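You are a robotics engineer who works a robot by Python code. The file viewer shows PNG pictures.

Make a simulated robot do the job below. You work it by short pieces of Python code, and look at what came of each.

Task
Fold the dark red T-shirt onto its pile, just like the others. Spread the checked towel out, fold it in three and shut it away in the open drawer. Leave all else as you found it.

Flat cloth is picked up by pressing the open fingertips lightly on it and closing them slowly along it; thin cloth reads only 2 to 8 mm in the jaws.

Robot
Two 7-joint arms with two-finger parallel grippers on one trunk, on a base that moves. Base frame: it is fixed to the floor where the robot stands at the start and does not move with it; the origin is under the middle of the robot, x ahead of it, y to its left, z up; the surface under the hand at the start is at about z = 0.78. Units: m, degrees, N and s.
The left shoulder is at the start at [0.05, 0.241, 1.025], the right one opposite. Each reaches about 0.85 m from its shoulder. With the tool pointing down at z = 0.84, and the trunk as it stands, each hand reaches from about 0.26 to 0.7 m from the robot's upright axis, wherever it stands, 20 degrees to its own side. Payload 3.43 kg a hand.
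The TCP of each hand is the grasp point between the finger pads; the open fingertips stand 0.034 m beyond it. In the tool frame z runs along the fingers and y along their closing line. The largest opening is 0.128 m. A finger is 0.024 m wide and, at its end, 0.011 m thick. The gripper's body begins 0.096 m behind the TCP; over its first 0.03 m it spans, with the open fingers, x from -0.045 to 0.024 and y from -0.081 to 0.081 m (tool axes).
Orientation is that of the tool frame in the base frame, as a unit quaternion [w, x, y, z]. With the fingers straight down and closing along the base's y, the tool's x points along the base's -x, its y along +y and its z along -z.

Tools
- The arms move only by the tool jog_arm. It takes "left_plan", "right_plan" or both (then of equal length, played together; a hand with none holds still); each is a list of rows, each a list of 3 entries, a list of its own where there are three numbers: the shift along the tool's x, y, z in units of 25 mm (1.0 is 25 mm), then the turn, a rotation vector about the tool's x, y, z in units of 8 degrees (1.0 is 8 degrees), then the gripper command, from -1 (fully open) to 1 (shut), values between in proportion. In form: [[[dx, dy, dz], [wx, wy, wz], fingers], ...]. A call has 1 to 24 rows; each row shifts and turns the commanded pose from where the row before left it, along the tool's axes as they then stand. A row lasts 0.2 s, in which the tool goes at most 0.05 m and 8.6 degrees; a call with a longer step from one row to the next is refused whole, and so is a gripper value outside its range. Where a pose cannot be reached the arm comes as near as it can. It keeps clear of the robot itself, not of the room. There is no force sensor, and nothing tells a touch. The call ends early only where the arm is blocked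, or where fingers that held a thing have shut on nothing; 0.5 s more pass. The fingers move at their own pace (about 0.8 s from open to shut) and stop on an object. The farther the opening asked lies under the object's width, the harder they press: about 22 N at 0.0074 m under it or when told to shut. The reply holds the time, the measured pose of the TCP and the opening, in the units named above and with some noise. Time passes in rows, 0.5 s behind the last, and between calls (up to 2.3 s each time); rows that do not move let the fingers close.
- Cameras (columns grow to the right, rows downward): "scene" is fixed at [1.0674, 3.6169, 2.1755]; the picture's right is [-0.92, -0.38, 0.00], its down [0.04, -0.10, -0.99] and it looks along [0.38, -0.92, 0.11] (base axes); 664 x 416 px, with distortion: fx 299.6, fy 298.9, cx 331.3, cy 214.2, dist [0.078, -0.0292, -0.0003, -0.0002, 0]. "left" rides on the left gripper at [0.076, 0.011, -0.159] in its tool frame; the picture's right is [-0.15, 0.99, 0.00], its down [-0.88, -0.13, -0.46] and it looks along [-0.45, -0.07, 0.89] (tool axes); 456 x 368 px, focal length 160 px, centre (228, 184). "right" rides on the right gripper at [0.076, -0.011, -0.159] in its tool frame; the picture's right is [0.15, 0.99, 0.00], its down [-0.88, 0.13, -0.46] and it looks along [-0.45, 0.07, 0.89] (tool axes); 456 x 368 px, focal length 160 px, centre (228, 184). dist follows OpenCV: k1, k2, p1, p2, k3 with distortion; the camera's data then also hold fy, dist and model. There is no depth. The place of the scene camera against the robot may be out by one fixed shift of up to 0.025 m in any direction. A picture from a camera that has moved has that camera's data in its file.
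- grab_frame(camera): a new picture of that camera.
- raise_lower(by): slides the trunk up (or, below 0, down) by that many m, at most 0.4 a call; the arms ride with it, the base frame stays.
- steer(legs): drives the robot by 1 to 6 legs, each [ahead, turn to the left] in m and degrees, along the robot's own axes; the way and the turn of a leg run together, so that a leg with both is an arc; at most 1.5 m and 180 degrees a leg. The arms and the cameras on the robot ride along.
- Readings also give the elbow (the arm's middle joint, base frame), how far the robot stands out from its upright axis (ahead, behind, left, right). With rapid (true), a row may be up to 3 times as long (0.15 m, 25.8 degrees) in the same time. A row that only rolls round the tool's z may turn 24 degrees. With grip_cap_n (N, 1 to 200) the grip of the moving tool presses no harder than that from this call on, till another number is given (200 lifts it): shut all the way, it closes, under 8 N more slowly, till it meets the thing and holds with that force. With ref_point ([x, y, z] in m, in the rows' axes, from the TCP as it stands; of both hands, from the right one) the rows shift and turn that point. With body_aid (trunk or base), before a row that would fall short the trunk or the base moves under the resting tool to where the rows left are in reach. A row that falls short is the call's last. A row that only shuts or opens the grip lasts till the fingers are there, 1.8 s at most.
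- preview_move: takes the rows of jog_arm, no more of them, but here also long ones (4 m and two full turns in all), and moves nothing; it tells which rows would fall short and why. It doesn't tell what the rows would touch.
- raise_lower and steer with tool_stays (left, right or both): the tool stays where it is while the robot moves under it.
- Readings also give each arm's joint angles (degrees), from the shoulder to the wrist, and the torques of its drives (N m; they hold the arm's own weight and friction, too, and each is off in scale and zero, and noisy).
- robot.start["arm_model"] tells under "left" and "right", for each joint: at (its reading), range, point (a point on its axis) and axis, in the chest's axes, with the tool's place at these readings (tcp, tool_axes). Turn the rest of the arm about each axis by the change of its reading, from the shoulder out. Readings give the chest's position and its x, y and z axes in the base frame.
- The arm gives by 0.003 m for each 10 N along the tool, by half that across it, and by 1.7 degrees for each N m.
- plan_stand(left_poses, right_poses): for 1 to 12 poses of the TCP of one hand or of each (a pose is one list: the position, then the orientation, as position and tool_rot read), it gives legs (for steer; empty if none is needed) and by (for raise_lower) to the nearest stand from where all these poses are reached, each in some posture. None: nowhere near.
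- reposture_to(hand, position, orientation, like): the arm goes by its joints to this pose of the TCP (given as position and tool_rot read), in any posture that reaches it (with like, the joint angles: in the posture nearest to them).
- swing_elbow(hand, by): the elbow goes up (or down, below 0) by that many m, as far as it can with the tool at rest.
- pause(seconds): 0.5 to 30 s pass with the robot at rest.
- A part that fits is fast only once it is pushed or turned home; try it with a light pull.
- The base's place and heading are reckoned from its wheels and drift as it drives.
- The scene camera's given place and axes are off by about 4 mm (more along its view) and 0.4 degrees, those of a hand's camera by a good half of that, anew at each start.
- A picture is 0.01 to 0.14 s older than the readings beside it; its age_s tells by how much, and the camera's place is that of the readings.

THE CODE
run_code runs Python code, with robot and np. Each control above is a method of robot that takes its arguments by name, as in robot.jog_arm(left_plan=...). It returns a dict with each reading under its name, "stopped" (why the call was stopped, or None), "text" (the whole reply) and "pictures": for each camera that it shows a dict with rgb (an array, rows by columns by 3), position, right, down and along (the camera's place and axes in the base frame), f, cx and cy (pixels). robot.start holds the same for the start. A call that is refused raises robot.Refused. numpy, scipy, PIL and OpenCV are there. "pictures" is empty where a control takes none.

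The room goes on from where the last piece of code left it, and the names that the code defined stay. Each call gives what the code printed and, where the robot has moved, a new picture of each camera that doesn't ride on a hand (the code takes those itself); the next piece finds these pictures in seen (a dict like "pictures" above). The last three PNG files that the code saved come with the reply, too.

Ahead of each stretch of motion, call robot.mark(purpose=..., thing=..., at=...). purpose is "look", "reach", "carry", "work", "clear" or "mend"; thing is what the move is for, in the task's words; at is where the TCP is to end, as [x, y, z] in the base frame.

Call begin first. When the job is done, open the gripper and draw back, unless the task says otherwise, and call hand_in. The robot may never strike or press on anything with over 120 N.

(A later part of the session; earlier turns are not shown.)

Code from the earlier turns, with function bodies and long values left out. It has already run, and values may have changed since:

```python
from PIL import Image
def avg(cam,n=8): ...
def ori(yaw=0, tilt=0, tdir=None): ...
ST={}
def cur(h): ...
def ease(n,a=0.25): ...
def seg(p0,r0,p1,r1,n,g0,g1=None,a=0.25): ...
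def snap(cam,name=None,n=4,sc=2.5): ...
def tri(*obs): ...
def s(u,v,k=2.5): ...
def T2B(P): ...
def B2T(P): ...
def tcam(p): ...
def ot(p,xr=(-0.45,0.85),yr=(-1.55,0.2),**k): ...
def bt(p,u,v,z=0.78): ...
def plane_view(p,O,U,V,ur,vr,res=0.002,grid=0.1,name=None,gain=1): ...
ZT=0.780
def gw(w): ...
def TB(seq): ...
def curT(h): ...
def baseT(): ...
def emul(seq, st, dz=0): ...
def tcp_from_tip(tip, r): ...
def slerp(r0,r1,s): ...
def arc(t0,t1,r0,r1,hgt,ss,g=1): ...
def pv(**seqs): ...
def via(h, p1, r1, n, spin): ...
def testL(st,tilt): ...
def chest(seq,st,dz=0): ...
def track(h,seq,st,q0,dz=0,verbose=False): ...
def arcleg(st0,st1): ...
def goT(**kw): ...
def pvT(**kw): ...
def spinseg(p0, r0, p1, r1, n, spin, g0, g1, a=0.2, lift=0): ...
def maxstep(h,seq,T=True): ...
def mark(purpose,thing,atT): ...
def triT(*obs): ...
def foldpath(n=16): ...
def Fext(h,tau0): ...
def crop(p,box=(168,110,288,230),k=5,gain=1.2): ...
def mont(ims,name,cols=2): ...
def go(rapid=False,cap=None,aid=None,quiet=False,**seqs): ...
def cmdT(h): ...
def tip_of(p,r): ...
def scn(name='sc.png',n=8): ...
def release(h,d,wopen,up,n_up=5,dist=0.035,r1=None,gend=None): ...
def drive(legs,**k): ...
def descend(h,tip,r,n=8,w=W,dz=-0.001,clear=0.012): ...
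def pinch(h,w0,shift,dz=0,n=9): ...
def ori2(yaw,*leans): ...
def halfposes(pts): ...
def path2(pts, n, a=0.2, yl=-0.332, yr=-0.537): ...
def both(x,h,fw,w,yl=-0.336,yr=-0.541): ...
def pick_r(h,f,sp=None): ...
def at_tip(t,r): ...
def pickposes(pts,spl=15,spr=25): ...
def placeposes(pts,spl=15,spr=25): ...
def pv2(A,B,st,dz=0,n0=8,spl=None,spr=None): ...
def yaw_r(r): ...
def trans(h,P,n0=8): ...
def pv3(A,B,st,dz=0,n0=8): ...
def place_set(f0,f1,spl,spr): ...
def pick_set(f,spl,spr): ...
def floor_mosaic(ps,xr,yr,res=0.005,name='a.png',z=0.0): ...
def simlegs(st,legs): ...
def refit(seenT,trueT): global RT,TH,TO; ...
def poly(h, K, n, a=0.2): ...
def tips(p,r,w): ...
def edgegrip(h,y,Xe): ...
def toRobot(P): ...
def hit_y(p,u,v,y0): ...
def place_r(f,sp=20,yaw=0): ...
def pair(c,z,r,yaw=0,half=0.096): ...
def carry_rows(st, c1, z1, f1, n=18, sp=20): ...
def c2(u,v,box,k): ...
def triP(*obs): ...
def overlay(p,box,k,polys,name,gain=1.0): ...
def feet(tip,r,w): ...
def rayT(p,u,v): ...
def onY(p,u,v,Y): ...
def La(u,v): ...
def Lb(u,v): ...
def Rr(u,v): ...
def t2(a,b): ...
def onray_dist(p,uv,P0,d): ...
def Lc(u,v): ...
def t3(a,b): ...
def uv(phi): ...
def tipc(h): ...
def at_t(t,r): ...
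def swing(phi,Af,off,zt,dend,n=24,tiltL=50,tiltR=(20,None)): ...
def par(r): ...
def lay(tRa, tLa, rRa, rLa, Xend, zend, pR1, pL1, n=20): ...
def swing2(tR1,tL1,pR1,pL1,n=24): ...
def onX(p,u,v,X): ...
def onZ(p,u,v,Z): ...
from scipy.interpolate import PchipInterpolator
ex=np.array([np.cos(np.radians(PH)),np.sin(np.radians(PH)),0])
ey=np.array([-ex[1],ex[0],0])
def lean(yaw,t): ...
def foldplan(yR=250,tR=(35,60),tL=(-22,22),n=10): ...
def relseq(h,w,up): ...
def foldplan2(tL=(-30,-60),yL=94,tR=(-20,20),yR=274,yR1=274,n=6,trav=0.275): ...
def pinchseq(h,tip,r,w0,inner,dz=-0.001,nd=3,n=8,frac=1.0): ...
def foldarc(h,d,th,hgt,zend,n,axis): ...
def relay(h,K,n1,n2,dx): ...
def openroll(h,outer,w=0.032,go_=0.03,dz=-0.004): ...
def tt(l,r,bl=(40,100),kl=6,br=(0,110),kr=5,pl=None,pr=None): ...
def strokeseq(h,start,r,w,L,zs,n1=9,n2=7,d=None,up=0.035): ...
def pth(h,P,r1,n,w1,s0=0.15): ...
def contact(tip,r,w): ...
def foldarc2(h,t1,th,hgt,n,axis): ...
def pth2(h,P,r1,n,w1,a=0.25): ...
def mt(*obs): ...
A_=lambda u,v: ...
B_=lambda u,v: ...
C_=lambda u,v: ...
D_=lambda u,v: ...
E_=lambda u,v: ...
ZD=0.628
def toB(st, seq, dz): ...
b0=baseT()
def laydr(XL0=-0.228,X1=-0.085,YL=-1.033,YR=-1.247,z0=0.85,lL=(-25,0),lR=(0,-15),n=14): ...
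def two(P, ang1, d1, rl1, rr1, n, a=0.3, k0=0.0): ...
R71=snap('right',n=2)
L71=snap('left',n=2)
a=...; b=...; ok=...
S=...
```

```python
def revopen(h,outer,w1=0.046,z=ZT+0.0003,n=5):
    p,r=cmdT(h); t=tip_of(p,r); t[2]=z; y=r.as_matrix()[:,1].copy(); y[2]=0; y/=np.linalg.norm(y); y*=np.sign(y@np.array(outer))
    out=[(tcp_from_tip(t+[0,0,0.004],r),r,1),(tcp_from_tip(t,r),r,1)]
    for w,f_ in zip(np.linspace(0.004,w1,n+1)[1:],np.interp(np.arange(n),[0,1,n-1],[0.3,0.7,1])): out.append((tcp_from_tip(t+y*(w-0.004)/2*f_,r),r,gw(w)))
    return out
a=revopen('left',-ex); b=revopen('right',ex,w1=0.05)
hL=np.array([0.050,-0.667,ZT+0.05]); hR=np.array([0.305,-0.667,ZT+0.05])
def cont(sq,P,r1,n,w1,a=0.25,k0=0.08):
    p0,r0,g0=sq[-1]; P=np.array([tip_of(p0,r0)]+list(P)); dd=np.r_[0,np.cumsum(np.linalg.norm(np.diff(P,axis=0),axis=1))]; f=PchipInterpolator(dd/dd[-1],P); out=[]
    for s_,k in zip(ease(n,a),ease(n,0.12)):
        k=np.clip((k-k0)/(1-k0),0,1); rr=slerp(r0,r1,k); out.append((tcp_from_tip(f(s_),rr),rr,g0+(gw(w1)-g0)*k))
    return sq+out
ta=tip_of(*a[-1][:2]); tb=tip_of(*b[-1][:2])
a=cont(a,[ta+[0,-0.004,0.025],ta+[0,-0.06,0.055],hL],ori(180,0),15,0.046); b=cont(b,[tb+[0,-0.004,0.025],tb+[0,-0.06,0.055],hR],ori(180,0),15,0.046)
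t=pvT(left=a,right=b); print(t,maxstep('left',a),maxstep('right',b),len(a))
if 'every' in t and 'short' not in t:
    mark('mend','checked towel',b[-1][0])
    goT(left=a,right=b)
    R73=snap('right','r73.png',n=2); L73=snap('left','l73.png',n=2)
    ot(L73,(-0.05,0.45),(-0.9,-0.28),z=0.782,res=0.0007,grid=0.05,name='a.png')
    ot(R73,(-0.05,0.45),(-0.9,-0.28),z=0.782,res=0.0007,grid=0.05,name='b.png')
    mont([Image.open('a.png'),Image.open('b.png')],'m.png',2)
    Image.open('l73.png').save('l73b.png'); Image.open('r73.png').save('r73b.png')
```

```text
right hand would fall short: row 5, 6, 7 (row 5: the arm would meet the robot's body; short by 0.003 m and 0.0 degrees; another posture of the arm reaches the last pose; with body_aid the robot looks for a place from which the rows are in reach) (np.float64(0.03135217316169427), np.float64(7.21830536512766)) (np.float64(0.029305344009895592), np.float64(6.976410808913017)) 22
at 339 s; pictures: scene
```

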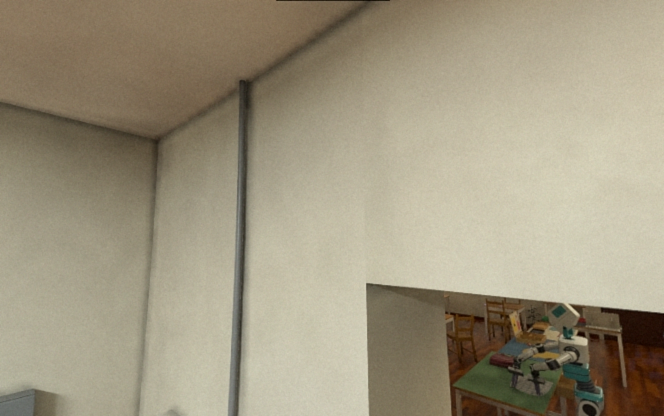

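```python
def revopen2(h,outer,r1,w1=0.046,z=ZT+0.0003,n=5):
    p,r=cmdT(h); t=tip_of(p,r); t[2]=z; y=r1.as_matrix()[:,1].copy(); y[2]=0; y/=np.linalg.norm(y); y*=np.sign(y@np.array(outer)); rm=slerp(r,r1,0.6)
    out=[(tcp_from_tip(t+[0,0,0.004],rm),rm,1),(tcp_from_tip(t,r1),r1,1)]
    for w,f_ in zip(np.linspace(0.004,w1,n+1)[1:],np.interp(np.arange(n),[0,1,n-1],[0.3,0.7,1])): out.append((tcp_from_tip(t+y*(w-0.004)/2*f_,r1),r1,gw(w)))
    return out
b=revopen2('right',ex,lean(260,-41),w1=0.05); tb=tip_of(*b[-1][:2])
b=cont(b,[tb+[0,-0.004,0.025],tb+[0,-0.06,0.055],hR],ori(180,0),15,0.046)
t=pvT(left=a,right=b); print(t,maxstep('left',a),maxstep('right',b),len(a))
if 'every' in t and 'short' not in t:
    mark('mend','checked towel',b[-1][0])
    goT(left=a,right=b)
    R73=snap('right','r73.png',n=2); L73=snap('left','l73.png',n=2)
    ot(L73,(-0.05,0.45),(-0.9,-0.28),z=0.782,res=0.0007,grid=0.05,name='a.png')
    ot(R73,(-0.05,0.45),(-0.9,-0.28),z=0.782,res=0.0007,grid=0.05,name='b.png')
    mont([Image.open('a.png'),Image.open('b.png')],'m.png',2)
    Image.open('l73.png').save('l73b.png'); Image.open('r73.png').save('r73b.png')
```

```text
every row is in reach (np.float64(0.03135217316169427), np.float64(7.21830536512766)) (np.float64(0.02915828825885421), np.float64(7.005788033705854)) 22
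left err mm [ 0.1 -0.5 -0.4] deg 0.3 w 0.0462 q [69.3, 2.8, -94.2, 107.4, -111.2, 91.2, 101.9]
right err mm [-1.5 -1.9 -0.4] deg 0.2 w 0.0473 q [97.0, 9.8, -125.0, 70.2, -70.1, 61.5, 56.4]
  T left [ 0.0502 -0.6674  0.8636] tau [10.6, -1.99, 5.34, 2.42, -0.23, -0.08, 0.08] elbow [ 0.0934 -0.3692  1.1   ]
  T right [ 0.3042 -0.6693  0.8636] tau [15.62, -0.41, 4.27, -2.26, 0.17, 0.06, -0.03] elbow [ 0.1407 -0.881   1.237 ]
at 344 s; pictures: scene, m.png, l73b.png, r73b.png
```

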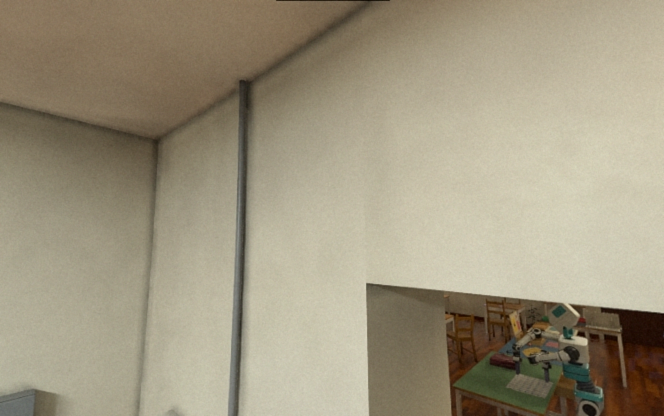

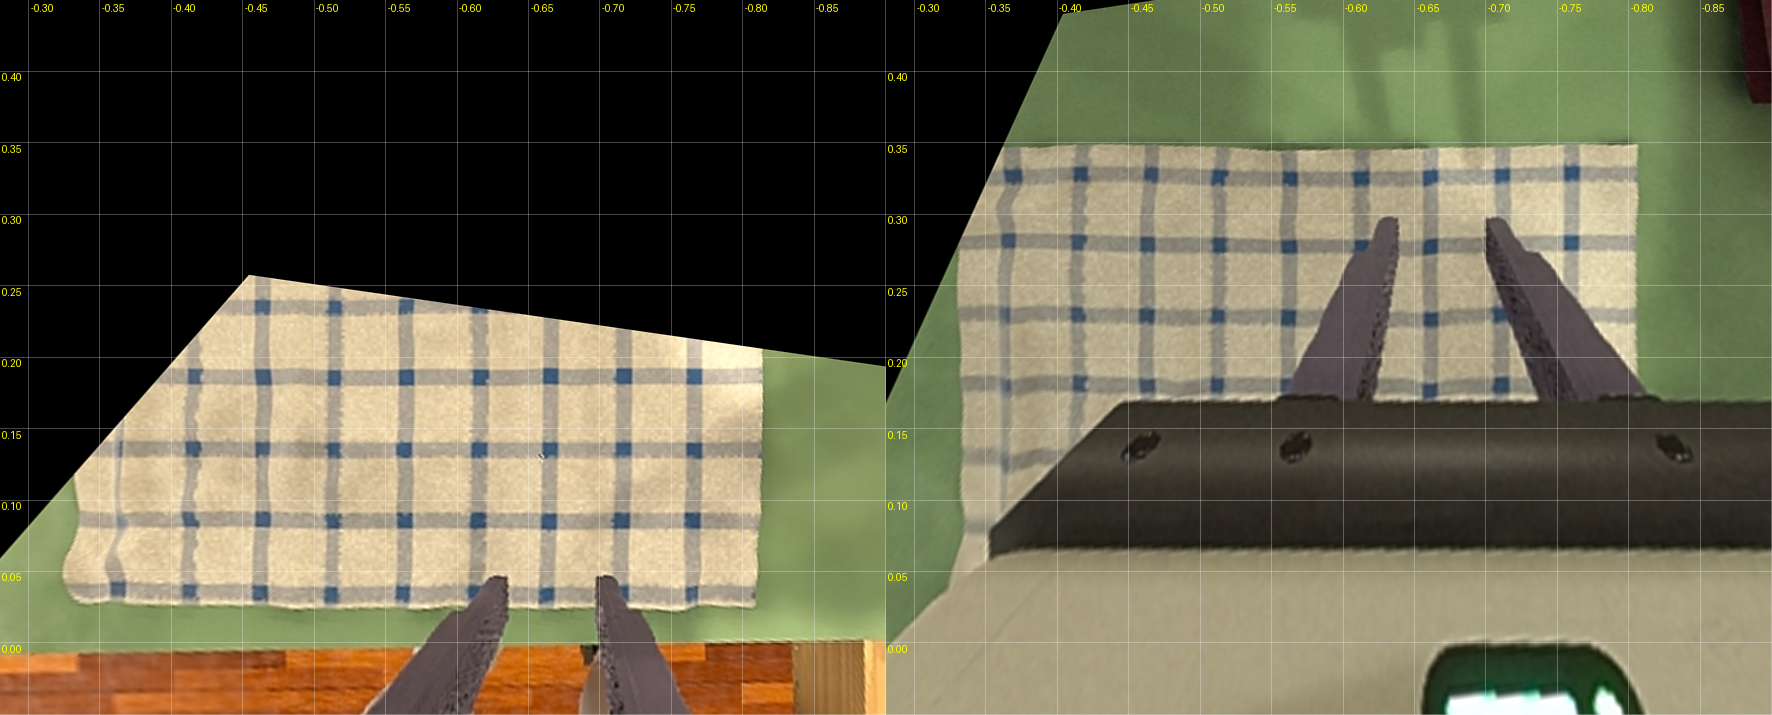

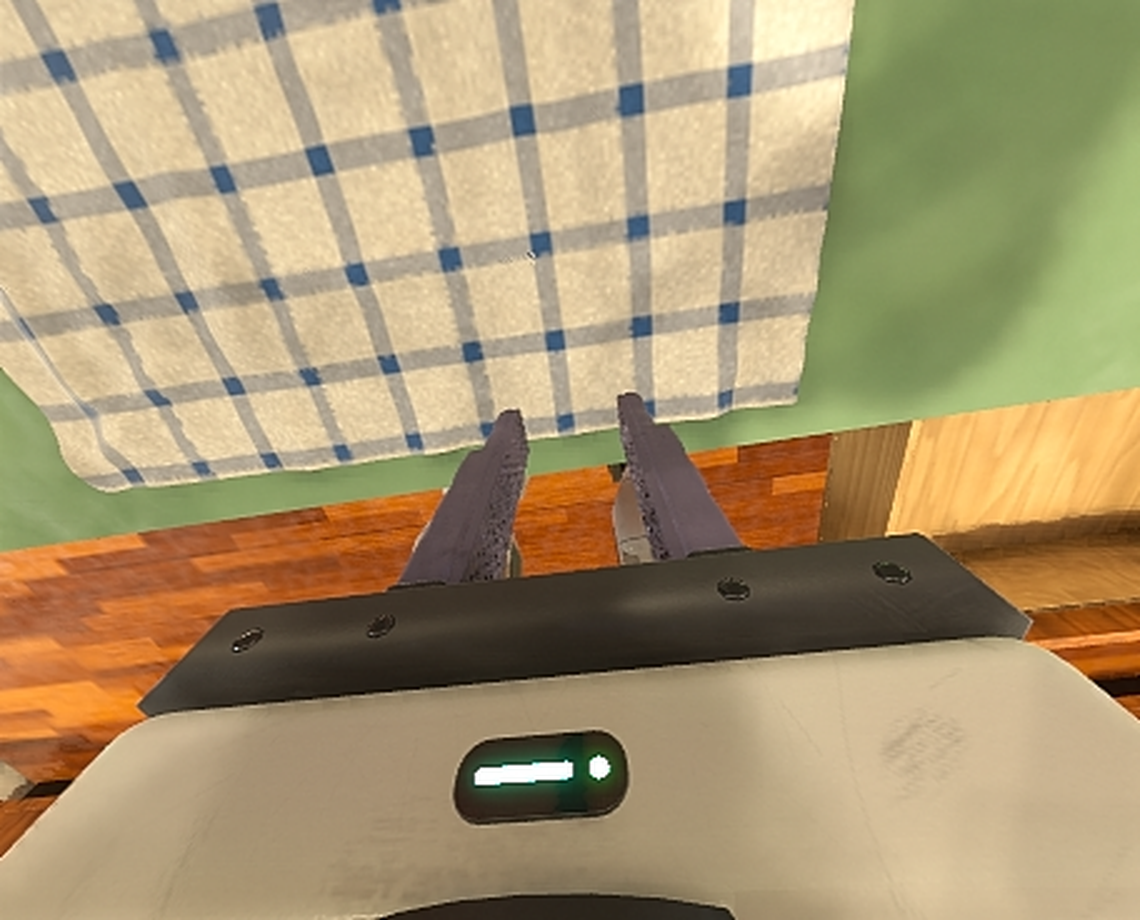

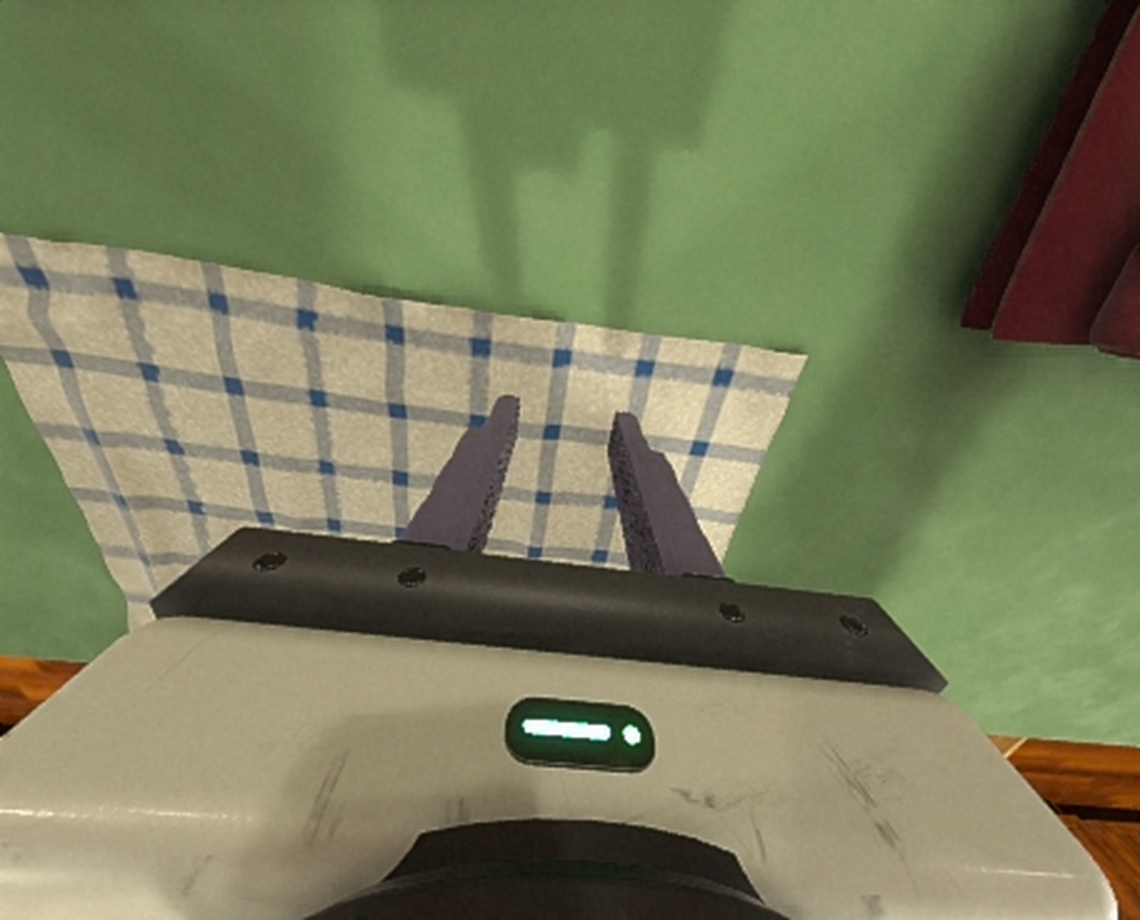

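```python
def sidelean(t): return ori(90,abs(t),0 if t>0 else 180)   # hands in the drawer, closing along X; t>0: fingers toward +X
YLd,YRd=-1.14+0.137,-1.14-0.137
def drape(K,n):
    K=np.array(K); d=np.r_[0,np.cumsum(np.linalg.norm(np.diff(K[:,:2],axis=0),axis=1))]; f=PchipInterpolator(d/d[-1],K); A=[];B=[]
    for s_ in ease(n,0.25):
        x,z_,l,r=f(s_); rl,rr=sidelean(l+1e-3),sidelean(r+1e-3)
        A.append((at_t([x,YLd,z_],rl),rl,1)); B.append((at_t([x,YRd,z_],rr),rr,1))
    return A,B
for hh in(-62,-66,-70):
  for l0,r0_ in[(-25,-10),(-30,0)]:
    K1=[(-0.228,1.03,l0,r0_),(-0.226,ZD+0.31,l0,r0_),(-0.155,ZD+0.262,-12,8),(-0.045,ZD+0.15,0,22)]
    K2=[(-0.045,ZD+0.15,0,22),(-0.085,ZD+0.125,0,20),(-0.15,ZD+0.05,0,10),(-0.187,ZD+0.012,0,5)]
    A,B=drape(K1,5); A2,B2=drape(K2,5); st=(b0[0],b0[1],hh)
    S0=([(at_t([-0.228,YLd,1.03],sidelean(l0)),sidelean(l0),1)],[(at_t([-0.228,YRd,1.03],sidelean(r0_+1e-3)),sidelean(r0_+1e-3),1)])
    A=toB(st,S0[0]+A+A2,-0.17);B=toB(st,S0[1]+B+B2,-0.17)
    rv=ori(180,0); a=[(tcp_from_tip([0.047,-0.659,ZT],rv),rv,1)]; b=[(tcp_from_tip([0.321,-0.658,ZT],rv),rv,1)]
    a+=seg(a[-1][0],rv,A[0][0],A[0][1],5,1); b+=seg(b[-1][0],rv,B[0][0],B[0][1],5,1)
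    print(hh,l0,r0_,np.round(A[0][0],3),np.round(B[0][0],3),'\n   '.join(l[:170] for l in pvT(left=a+A[1:],right=b+B[1:]).split('\n')))
```

```text
-62 -25 -10 [ 0.121 -0.765  1.231] [ 0.367 -0.886  1.233] every row is in reach
-62 -30 0 [ 0.122 -0.762  1.229] [ 0.364 -0.891  1.234] every row is in reach
-66 -25 -10 [ 0.13  -0.74   1.231] [ 0.384 -0.844  1.233] right hand would fall short: row 6, 7 (row 6: joint 6 at its end (1 is at the shoulder); short by 0.027 m and 1.0 degrees; another posture of the arm reaches the last pos
-66 -30 0 [ 0.131 -0.737  1.229] [ 0.382 -0.849  1.234] every row is in reach
-70 -25 -10 [ 0.137 -0.714  1.231] [ 0.397 -0.8    1.233] right hand would fall short: row 6, 7 (row 6: the arm is stretched; short by 0.059 m and 2.0 degrees; another posture of the arm reaches the last pose; with body_aid the 
-70 -30 0 [ 0.138 -0.712  1.229] [ 0.396 -0.806  1.234] right hand would fall short: row 6 (row 6: the arm is stretched; short by 0.027 m and 1.0 degrees; another posture of the arm reaches the last pose; with body_aid the rob
at 344 s; pictures: scene
```

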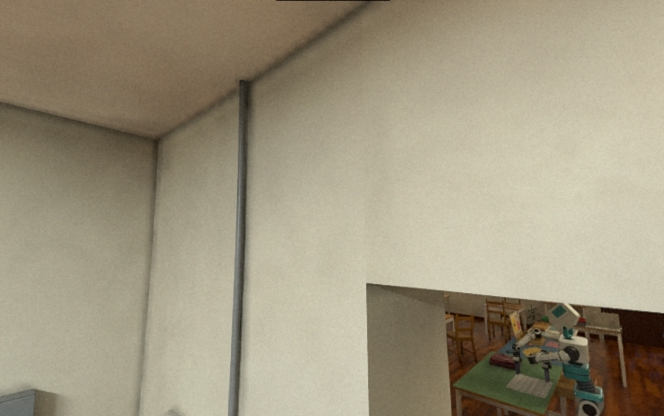

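```python
rv=ori(180,0)
a=pinchseq('left',np.array([0.048,-0.659,ZT]),rv,0.046,ey,dz=-0.002,nd=3,n=8,frac=0); b=pinchseq('right',np.array([0.321,-0.658,ZT]),rv,0.046,ey,dz=-0.002,nd=3,n=8,frac=0)
t=pvT(left=a,right=b); print(t)
tL=np.array(ST['left_joint torques']); tR=np.array(ST['right_joint torques'])
if 'every' in t and 'short' not in t:
    mark('reach','checked towel',b[-1][0])
    goT(left=a,right=b)
    print(Fext('left',tL),tip_of(*curT('left')),Fext('right',tR),tip_of(*curT('right')))
    R74=snap('right',n=2); L74=snap('left',n=2)
    mont([crop(L74,(60,40,400,230),3,1.0),crop(R74,(60,40,400,230),3,1.1)],'c.png',1)
    ot(L74,(-0.05,0.45),(-0.9,-0.28),z=0.782,res=0.0007,grid=0.05,name='a.png')
    ot(R74,(-0.05,0.45),(-0.9,-0.28),z=0.782,res=0.0007,grid=0.05,name='b.png')
    mont([Image.open('a.png'),Image.open('b.png')],'m.png',2); Image.open('c.png').save('c2.png')
```

```text
every row is in reach
left err mm [ 0.5 -0.9  3.5] deg 0.3 w 0.0073 q [65.2, 4.2, -99.0, 104.9, -116.8, 86.4, 100.1]
right err mm [-0.2  0.2  3.5] deg 0.5 w 0.0078 q [89.0, 4.9, -124.9, 58.2, -70.8, 59.9, 51.7]
  T left [ 0.0487 -0.6597  0.8155] tau [8.7, -2.05, 3.3, 1.54, -0.37, -0.45, 0.13] elbow [ 0.0844 -0.3617  1.078 ]
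  T right [ 0.3207 -0.6579  0.8155] tau [12.74, 0.18, 1.46, -1.21, 0.1, 0.28, -0.02] elbow [ 0.142  -0.8541  1.194 ]
[0.3049 1.9427 8.3367] [ 0.0488 -0.6598  0.7815] [1.221  2.0546 5.4751] [ 0.321  -0.6577  0.7814]
at 353 s; pictures: scene, b.png, m.png, c2.png
```

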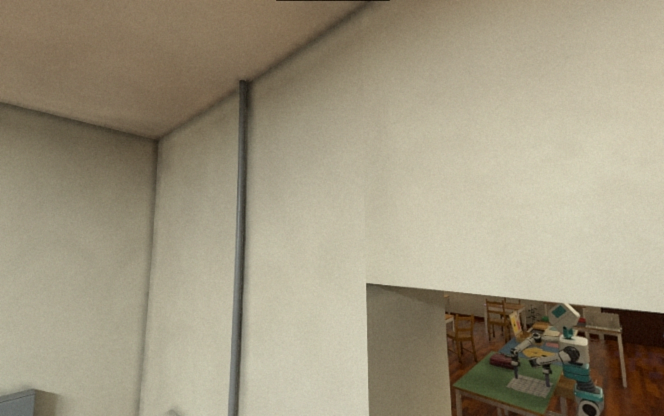

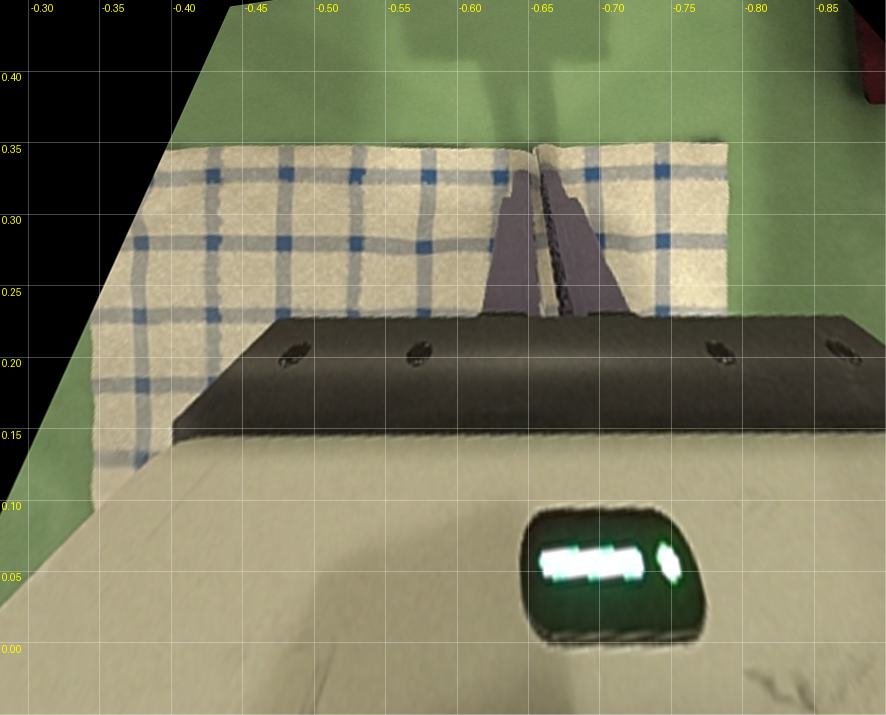

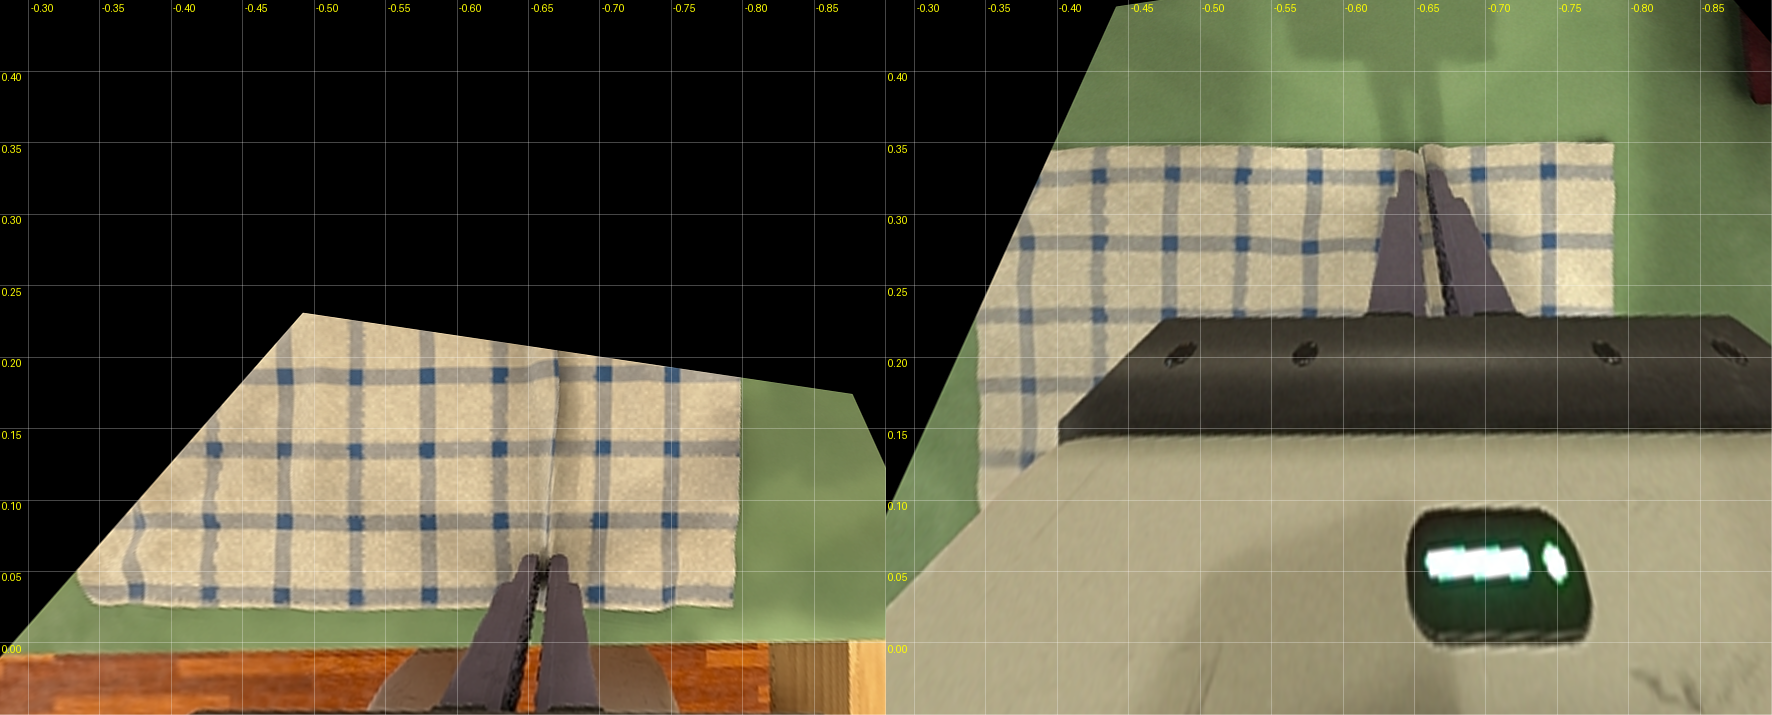

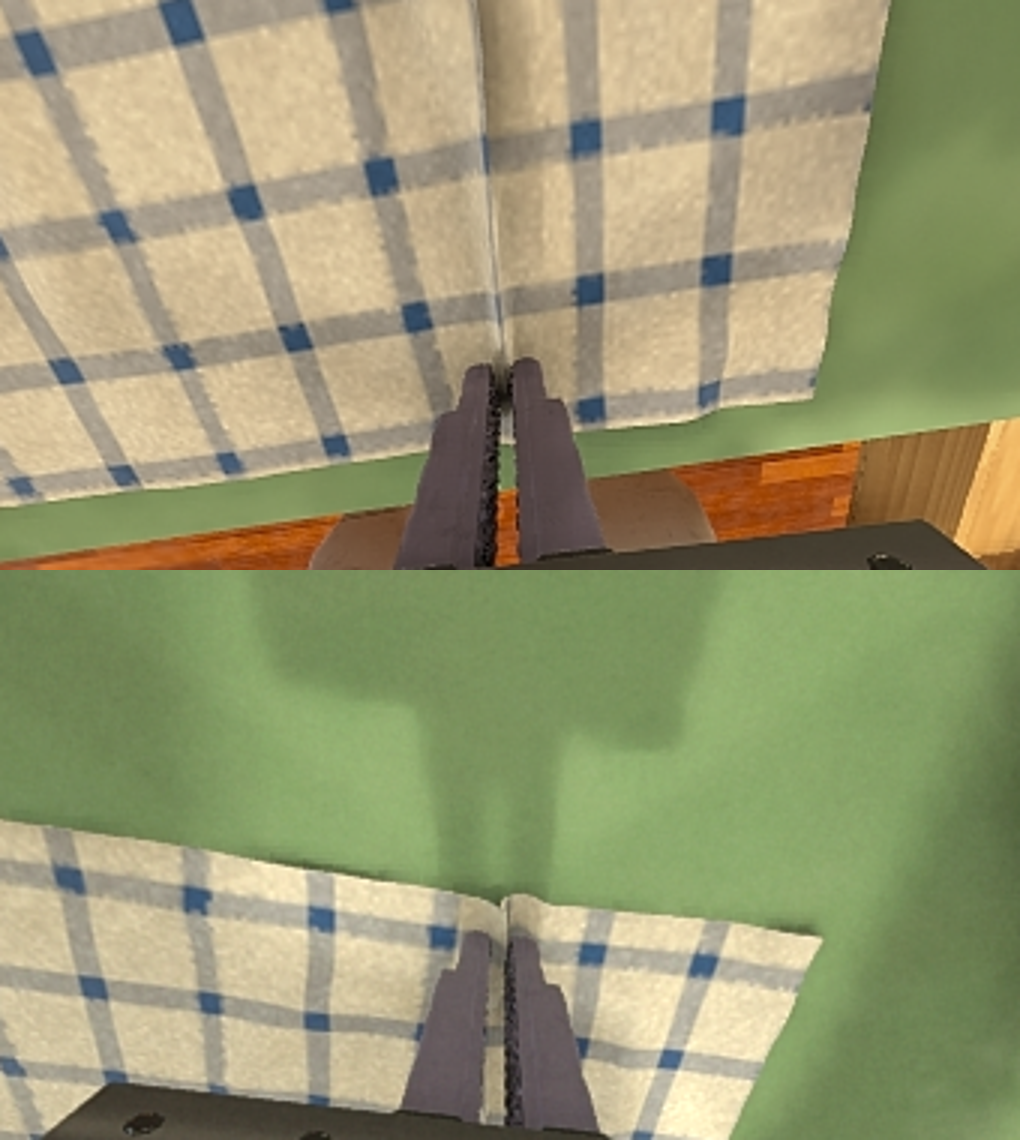

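```python
tl,tr=tipc('left'),tipc('right'); m=(tl+tr)/2; print(tl,tr)
a,b=two([m+[0,0,0.04],m+[0.002,-0.004,0.19]],0,0.274,ori(180,10,-90),ori(180,0),8,a=0.35)
t=pvT(left=a,right=b); print(t,maxstep('left',a))
if 'every' in t and 'short' not in t:
    mark('work','checked towel',b[-1][0])
    goT(left=a,right=b)
    R75=snap('right','r75.png',n=1); L75=snap('left','l75.png',n=1)
    S=avg('scene',4); crop(S,(495,335,580,405),12,1.6).save('sc.png')
```

```text
[ 0.048 -0.659  0.778] [ 0.321 -0.658  0.778]
every row is in reach (np.float64(0.03172394889359822), np.float64(1.6730801405387317))
left err mm [ 0.5 -0.3 -0.4] deg 0.3 w 0.0021 q [79.2, 9.7, -76.9, 119.9, -96.7, 95.4, 104.7]
right err mm [-1.7 -0.8  0.7] deg 0.2 w 0.0023 q [109.3, 10.5, -118.6, 67.6, -62.3, 75.7, 51.9]
  T left [ 0.0501 -0.6567  1.0011] tau [10.8, -0.58, 5.33, 0.39, -0.28, -0.22, 0.1] elbow [ 0.1053 -0.3302  1.157 ]
  T right [ 0.3222 -0.6638  1.0027] tau [16.1, 1.09, 4.14, -3.02, 0.03, -0.1, -0.01] elbow [ 0.1272 -0.8846  1.303 ]
at 358 s; pictures: scene, r75.png, l75.png, sc.png
```

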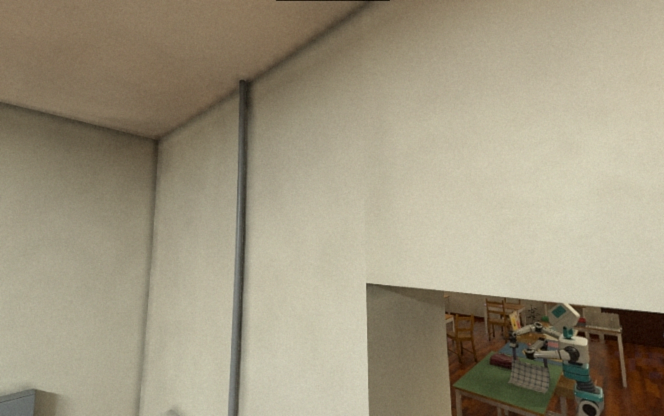

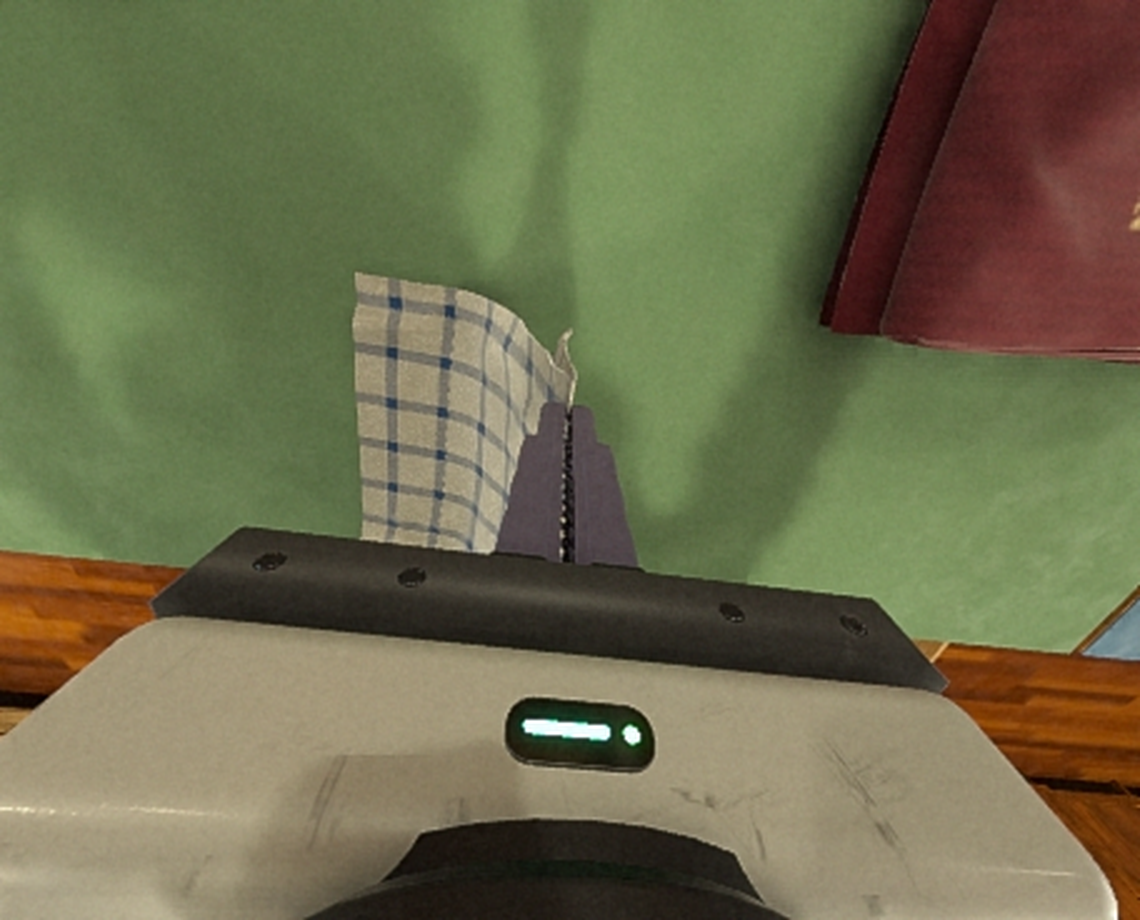

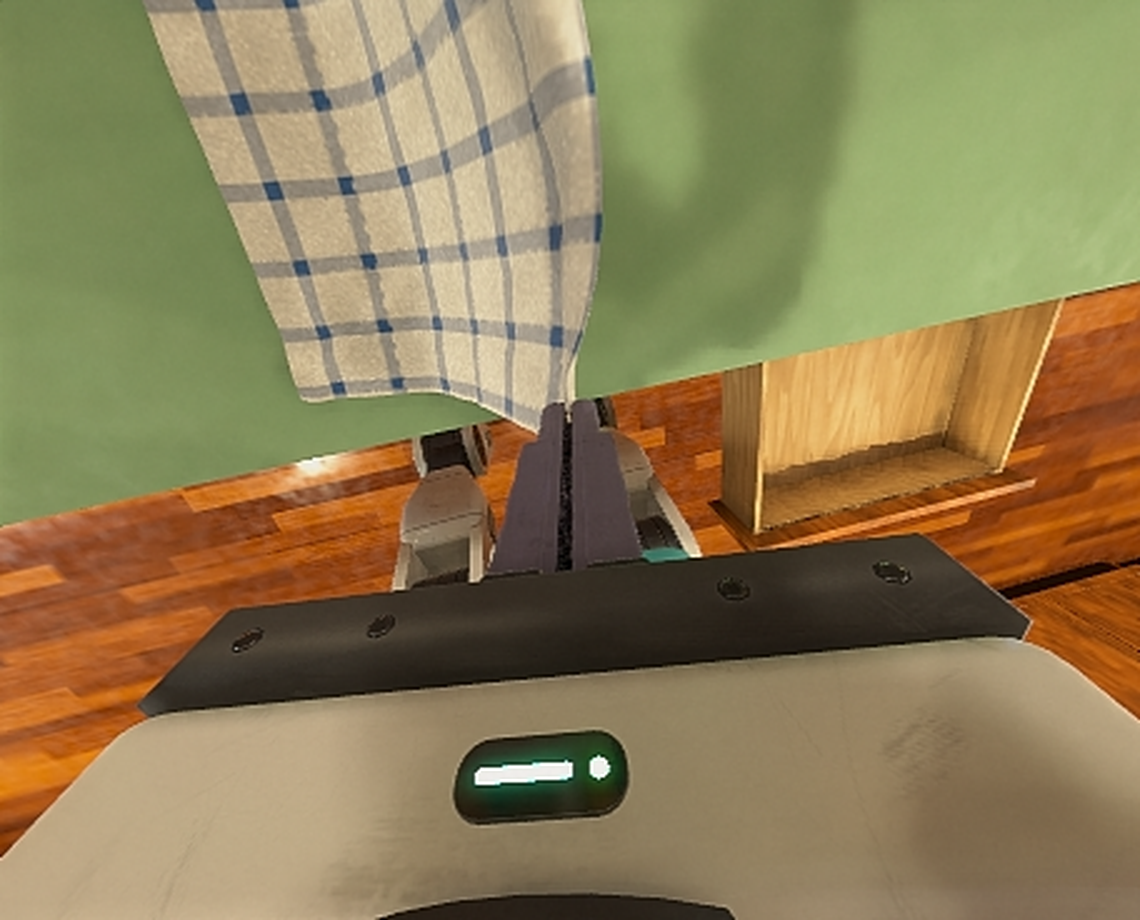

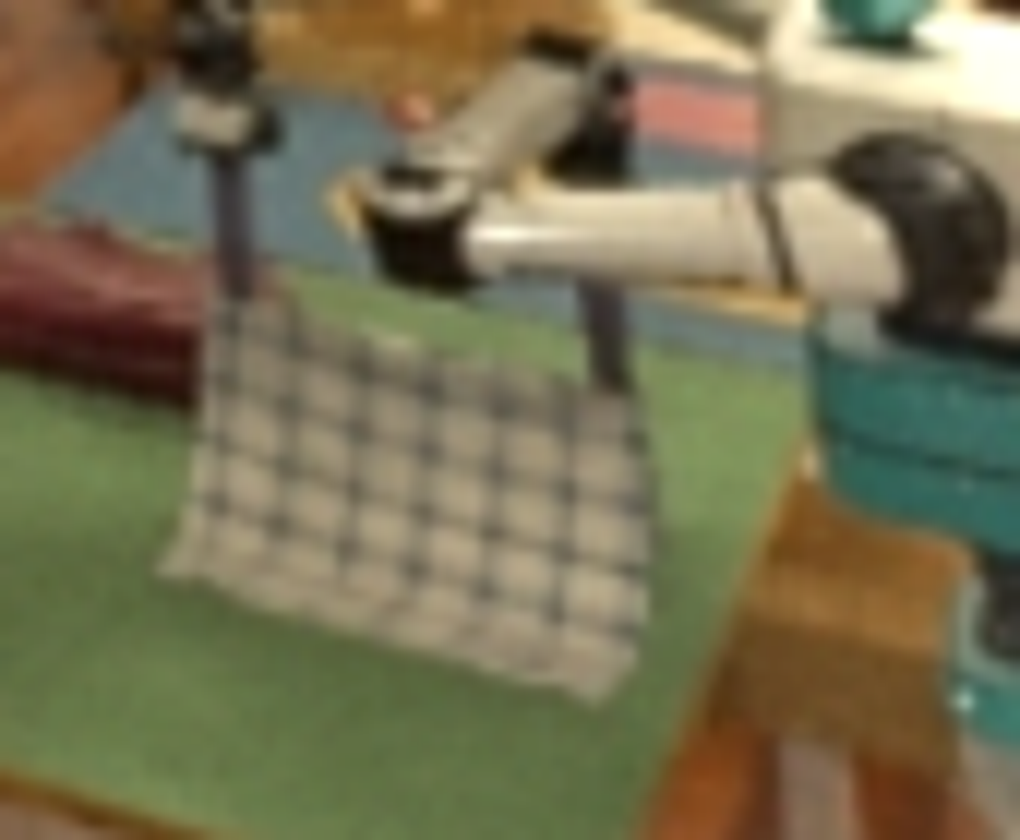

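```python
print('floor',mt(A_(535,462),B_(1172,250),C_(392,948),E_(605,347),(L75,*s(945,443))),mt(E_(605,347),(L75,*s(945,443))))
print('top',mt(E_(632,180),(L75,*s(1001,468))))
YLd,YRd=-1.14+0.1385,-1.14-0.1385
st=(b0[0],b0[1],-63.5); l0,r0_=-28,1e-3
S0=([(at_t([-0.226,YLd,1.03],sidelean(l0)),sidelean(l0),1)],[(at_t([-0.226,YRd,1.03],sidelean(r0_)),sidelean(r0_),1)])
A1=toB(st,S0[0],-0.17);B1=toB(st,S0[1],-0.17)
tl1=A1[0][0]+0.034*A1[0][1].as_matrix()[:,2]; tr1=B1[0][0]+0.034*B1[0][1].as_matrix()[:,2]; m1=(tl1+tr1)/2; print(tl1,tr1)
m=(tipc('left')+tipc('right'))/2
a,b=two([m+[0.012,-0.02,0.09],m+[0.035,-0.075,0.185],m1],np.degrees(np.arctan2(*(tr1-tl1)[1::-1])),0.277,A1[0][1],B1[0][1],14,a=0.4,k0=0.15)
t=pvT(left=a,right=b); print(t,maxstep('left',a),maxstep('right',b))
if 'every' in t and 'short' not in t:
    mark('carry','checked towel',b[-1][0])
    goT(left=a,right=b)
    R76=snap('right','r76.png',n=1); L76=snap('left','l76.png',n=1)
    S=avg('scene',4); crop(S,(485,295,590,400),9,1.6).save('sc.png'); print(ST['stands out'])
```

```text
floor (array([-0.2596, -1.3358,  0.6337]), [[-2.1, 1.1], [-0.8, -1.1], [0.9, -0.8], [-0.7, -0.8], [-3.3, 1.7]]) (array([-0.2766, -1.3868,  0.6085]), [[-0.5, 0.3], [0.2, 0.6]])
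top (array([-0.2689, -1.3668,  0.7123]), [[0.1, -0.1], [-0.0, -0.1]])
[ 0.1183 -0.7664  1.2   ] [ 0.3733 -0.8745  1.2   ]
every row is in reach (np.float64(0.02934843257475388), np.float64(3.4402806231864624)) (np.float64(0.03516790931684719), np.float64(2.714855458498587))
left err mm [ 0.4  0.4 -0.5] deg 0.3 w 0.0021 q [98.8, -5.1, -55.9, 75.8, -74.3, 99.6, 63.6]
right err mm [-0.6 -0.6  0.1] deg 0.4 w 0.0023 q [123.2, 17.2, -120.2, 30.3, -57.9, 107.8, 35.9]
  T left [ 0.1248 -0.7512  1.2295] tau [13.68, 1.2, 5.22, 0.39, 0.06, -0.58, 0.11] elbow [ 0.1078 -0.4076  1.268 ]
  T right [ 0.373  -0.8752  1.2341] tau [15.67, -1.67, 1.64, -3.33, 0.04, 0.03, -0.05] elbow [ 0.0935 -0.9217  1.367 ]
[0.68, 0.28, 0.3, 0.38]
at 363 s; pictures: scene, r76.png, l76.png, sc.png
```

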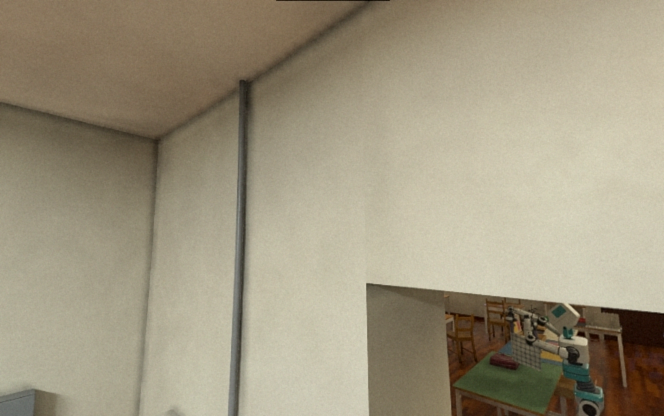

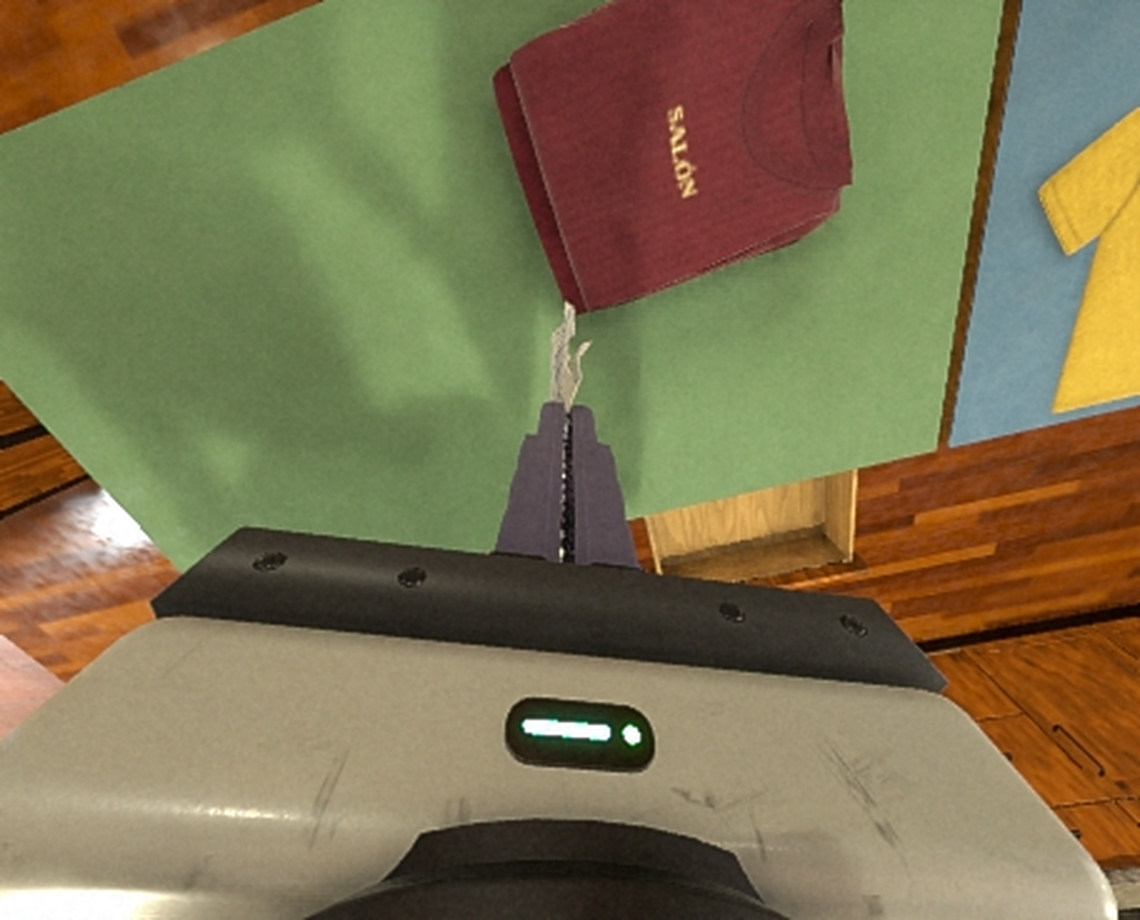

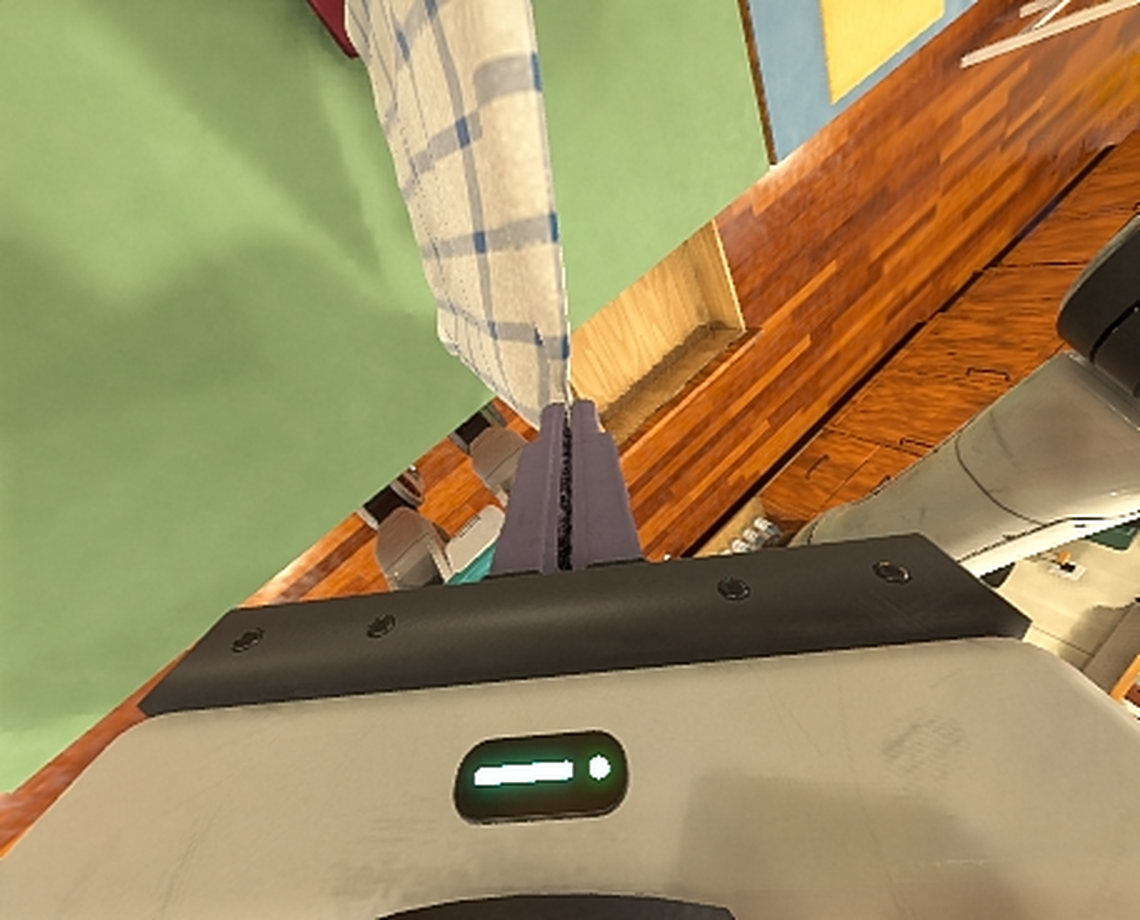

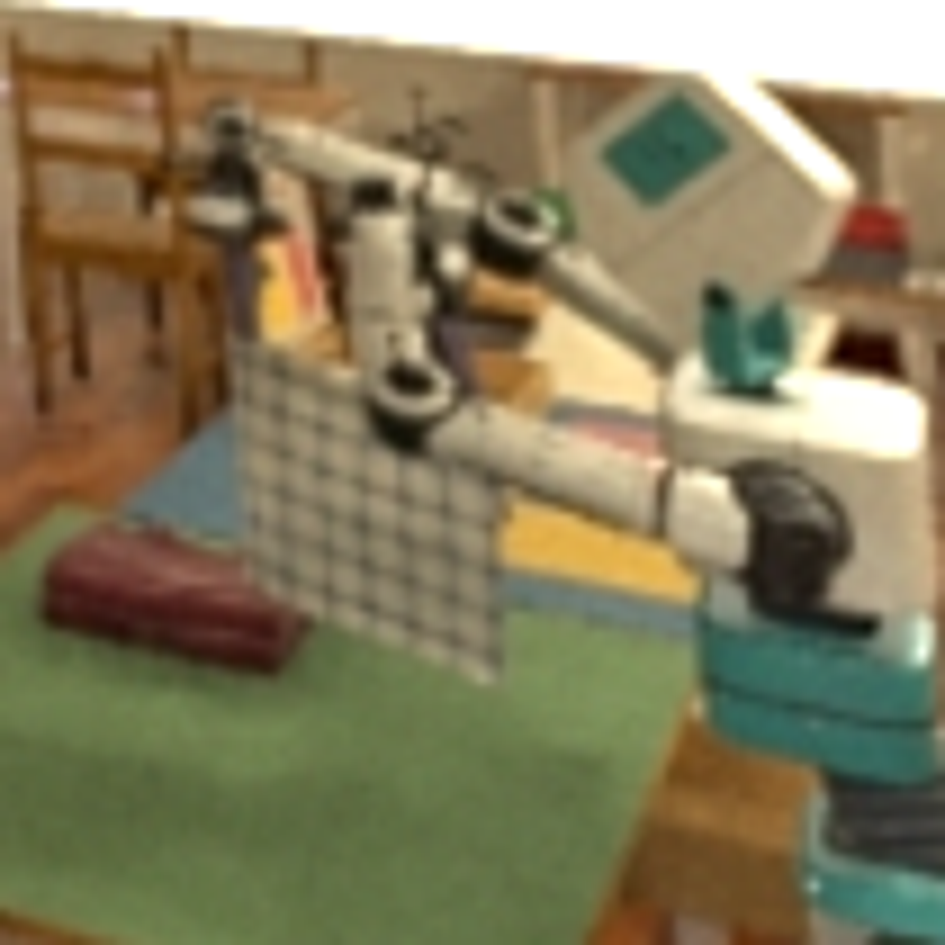

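```python
mark('carry','checked towel',[-0.226,YRd,1.234])
r=drive([[0,-67]])
print(tipc('left'),tipc('right'),ST['left_grip_width'],ST['right_grip_width'])
R77=snap('right','r77.png',n=1); L77=snap('left','l77.png',n=1)
S=avg('scene',4); crop(S,(510,295,630,416),8,1.6).save('sc.png')
```

```text
stopped None base [ -0.231  -0.625 -64.37 ] out [0.69, 0.28, 0.3, 0.38]
[-0.231  -1.0031  1.1991] [-0.2356 -1.2793  1.1995] 0.0021 0.0021
at 369 s; pictures: scene, r77.png, l77.png, sc.png
```

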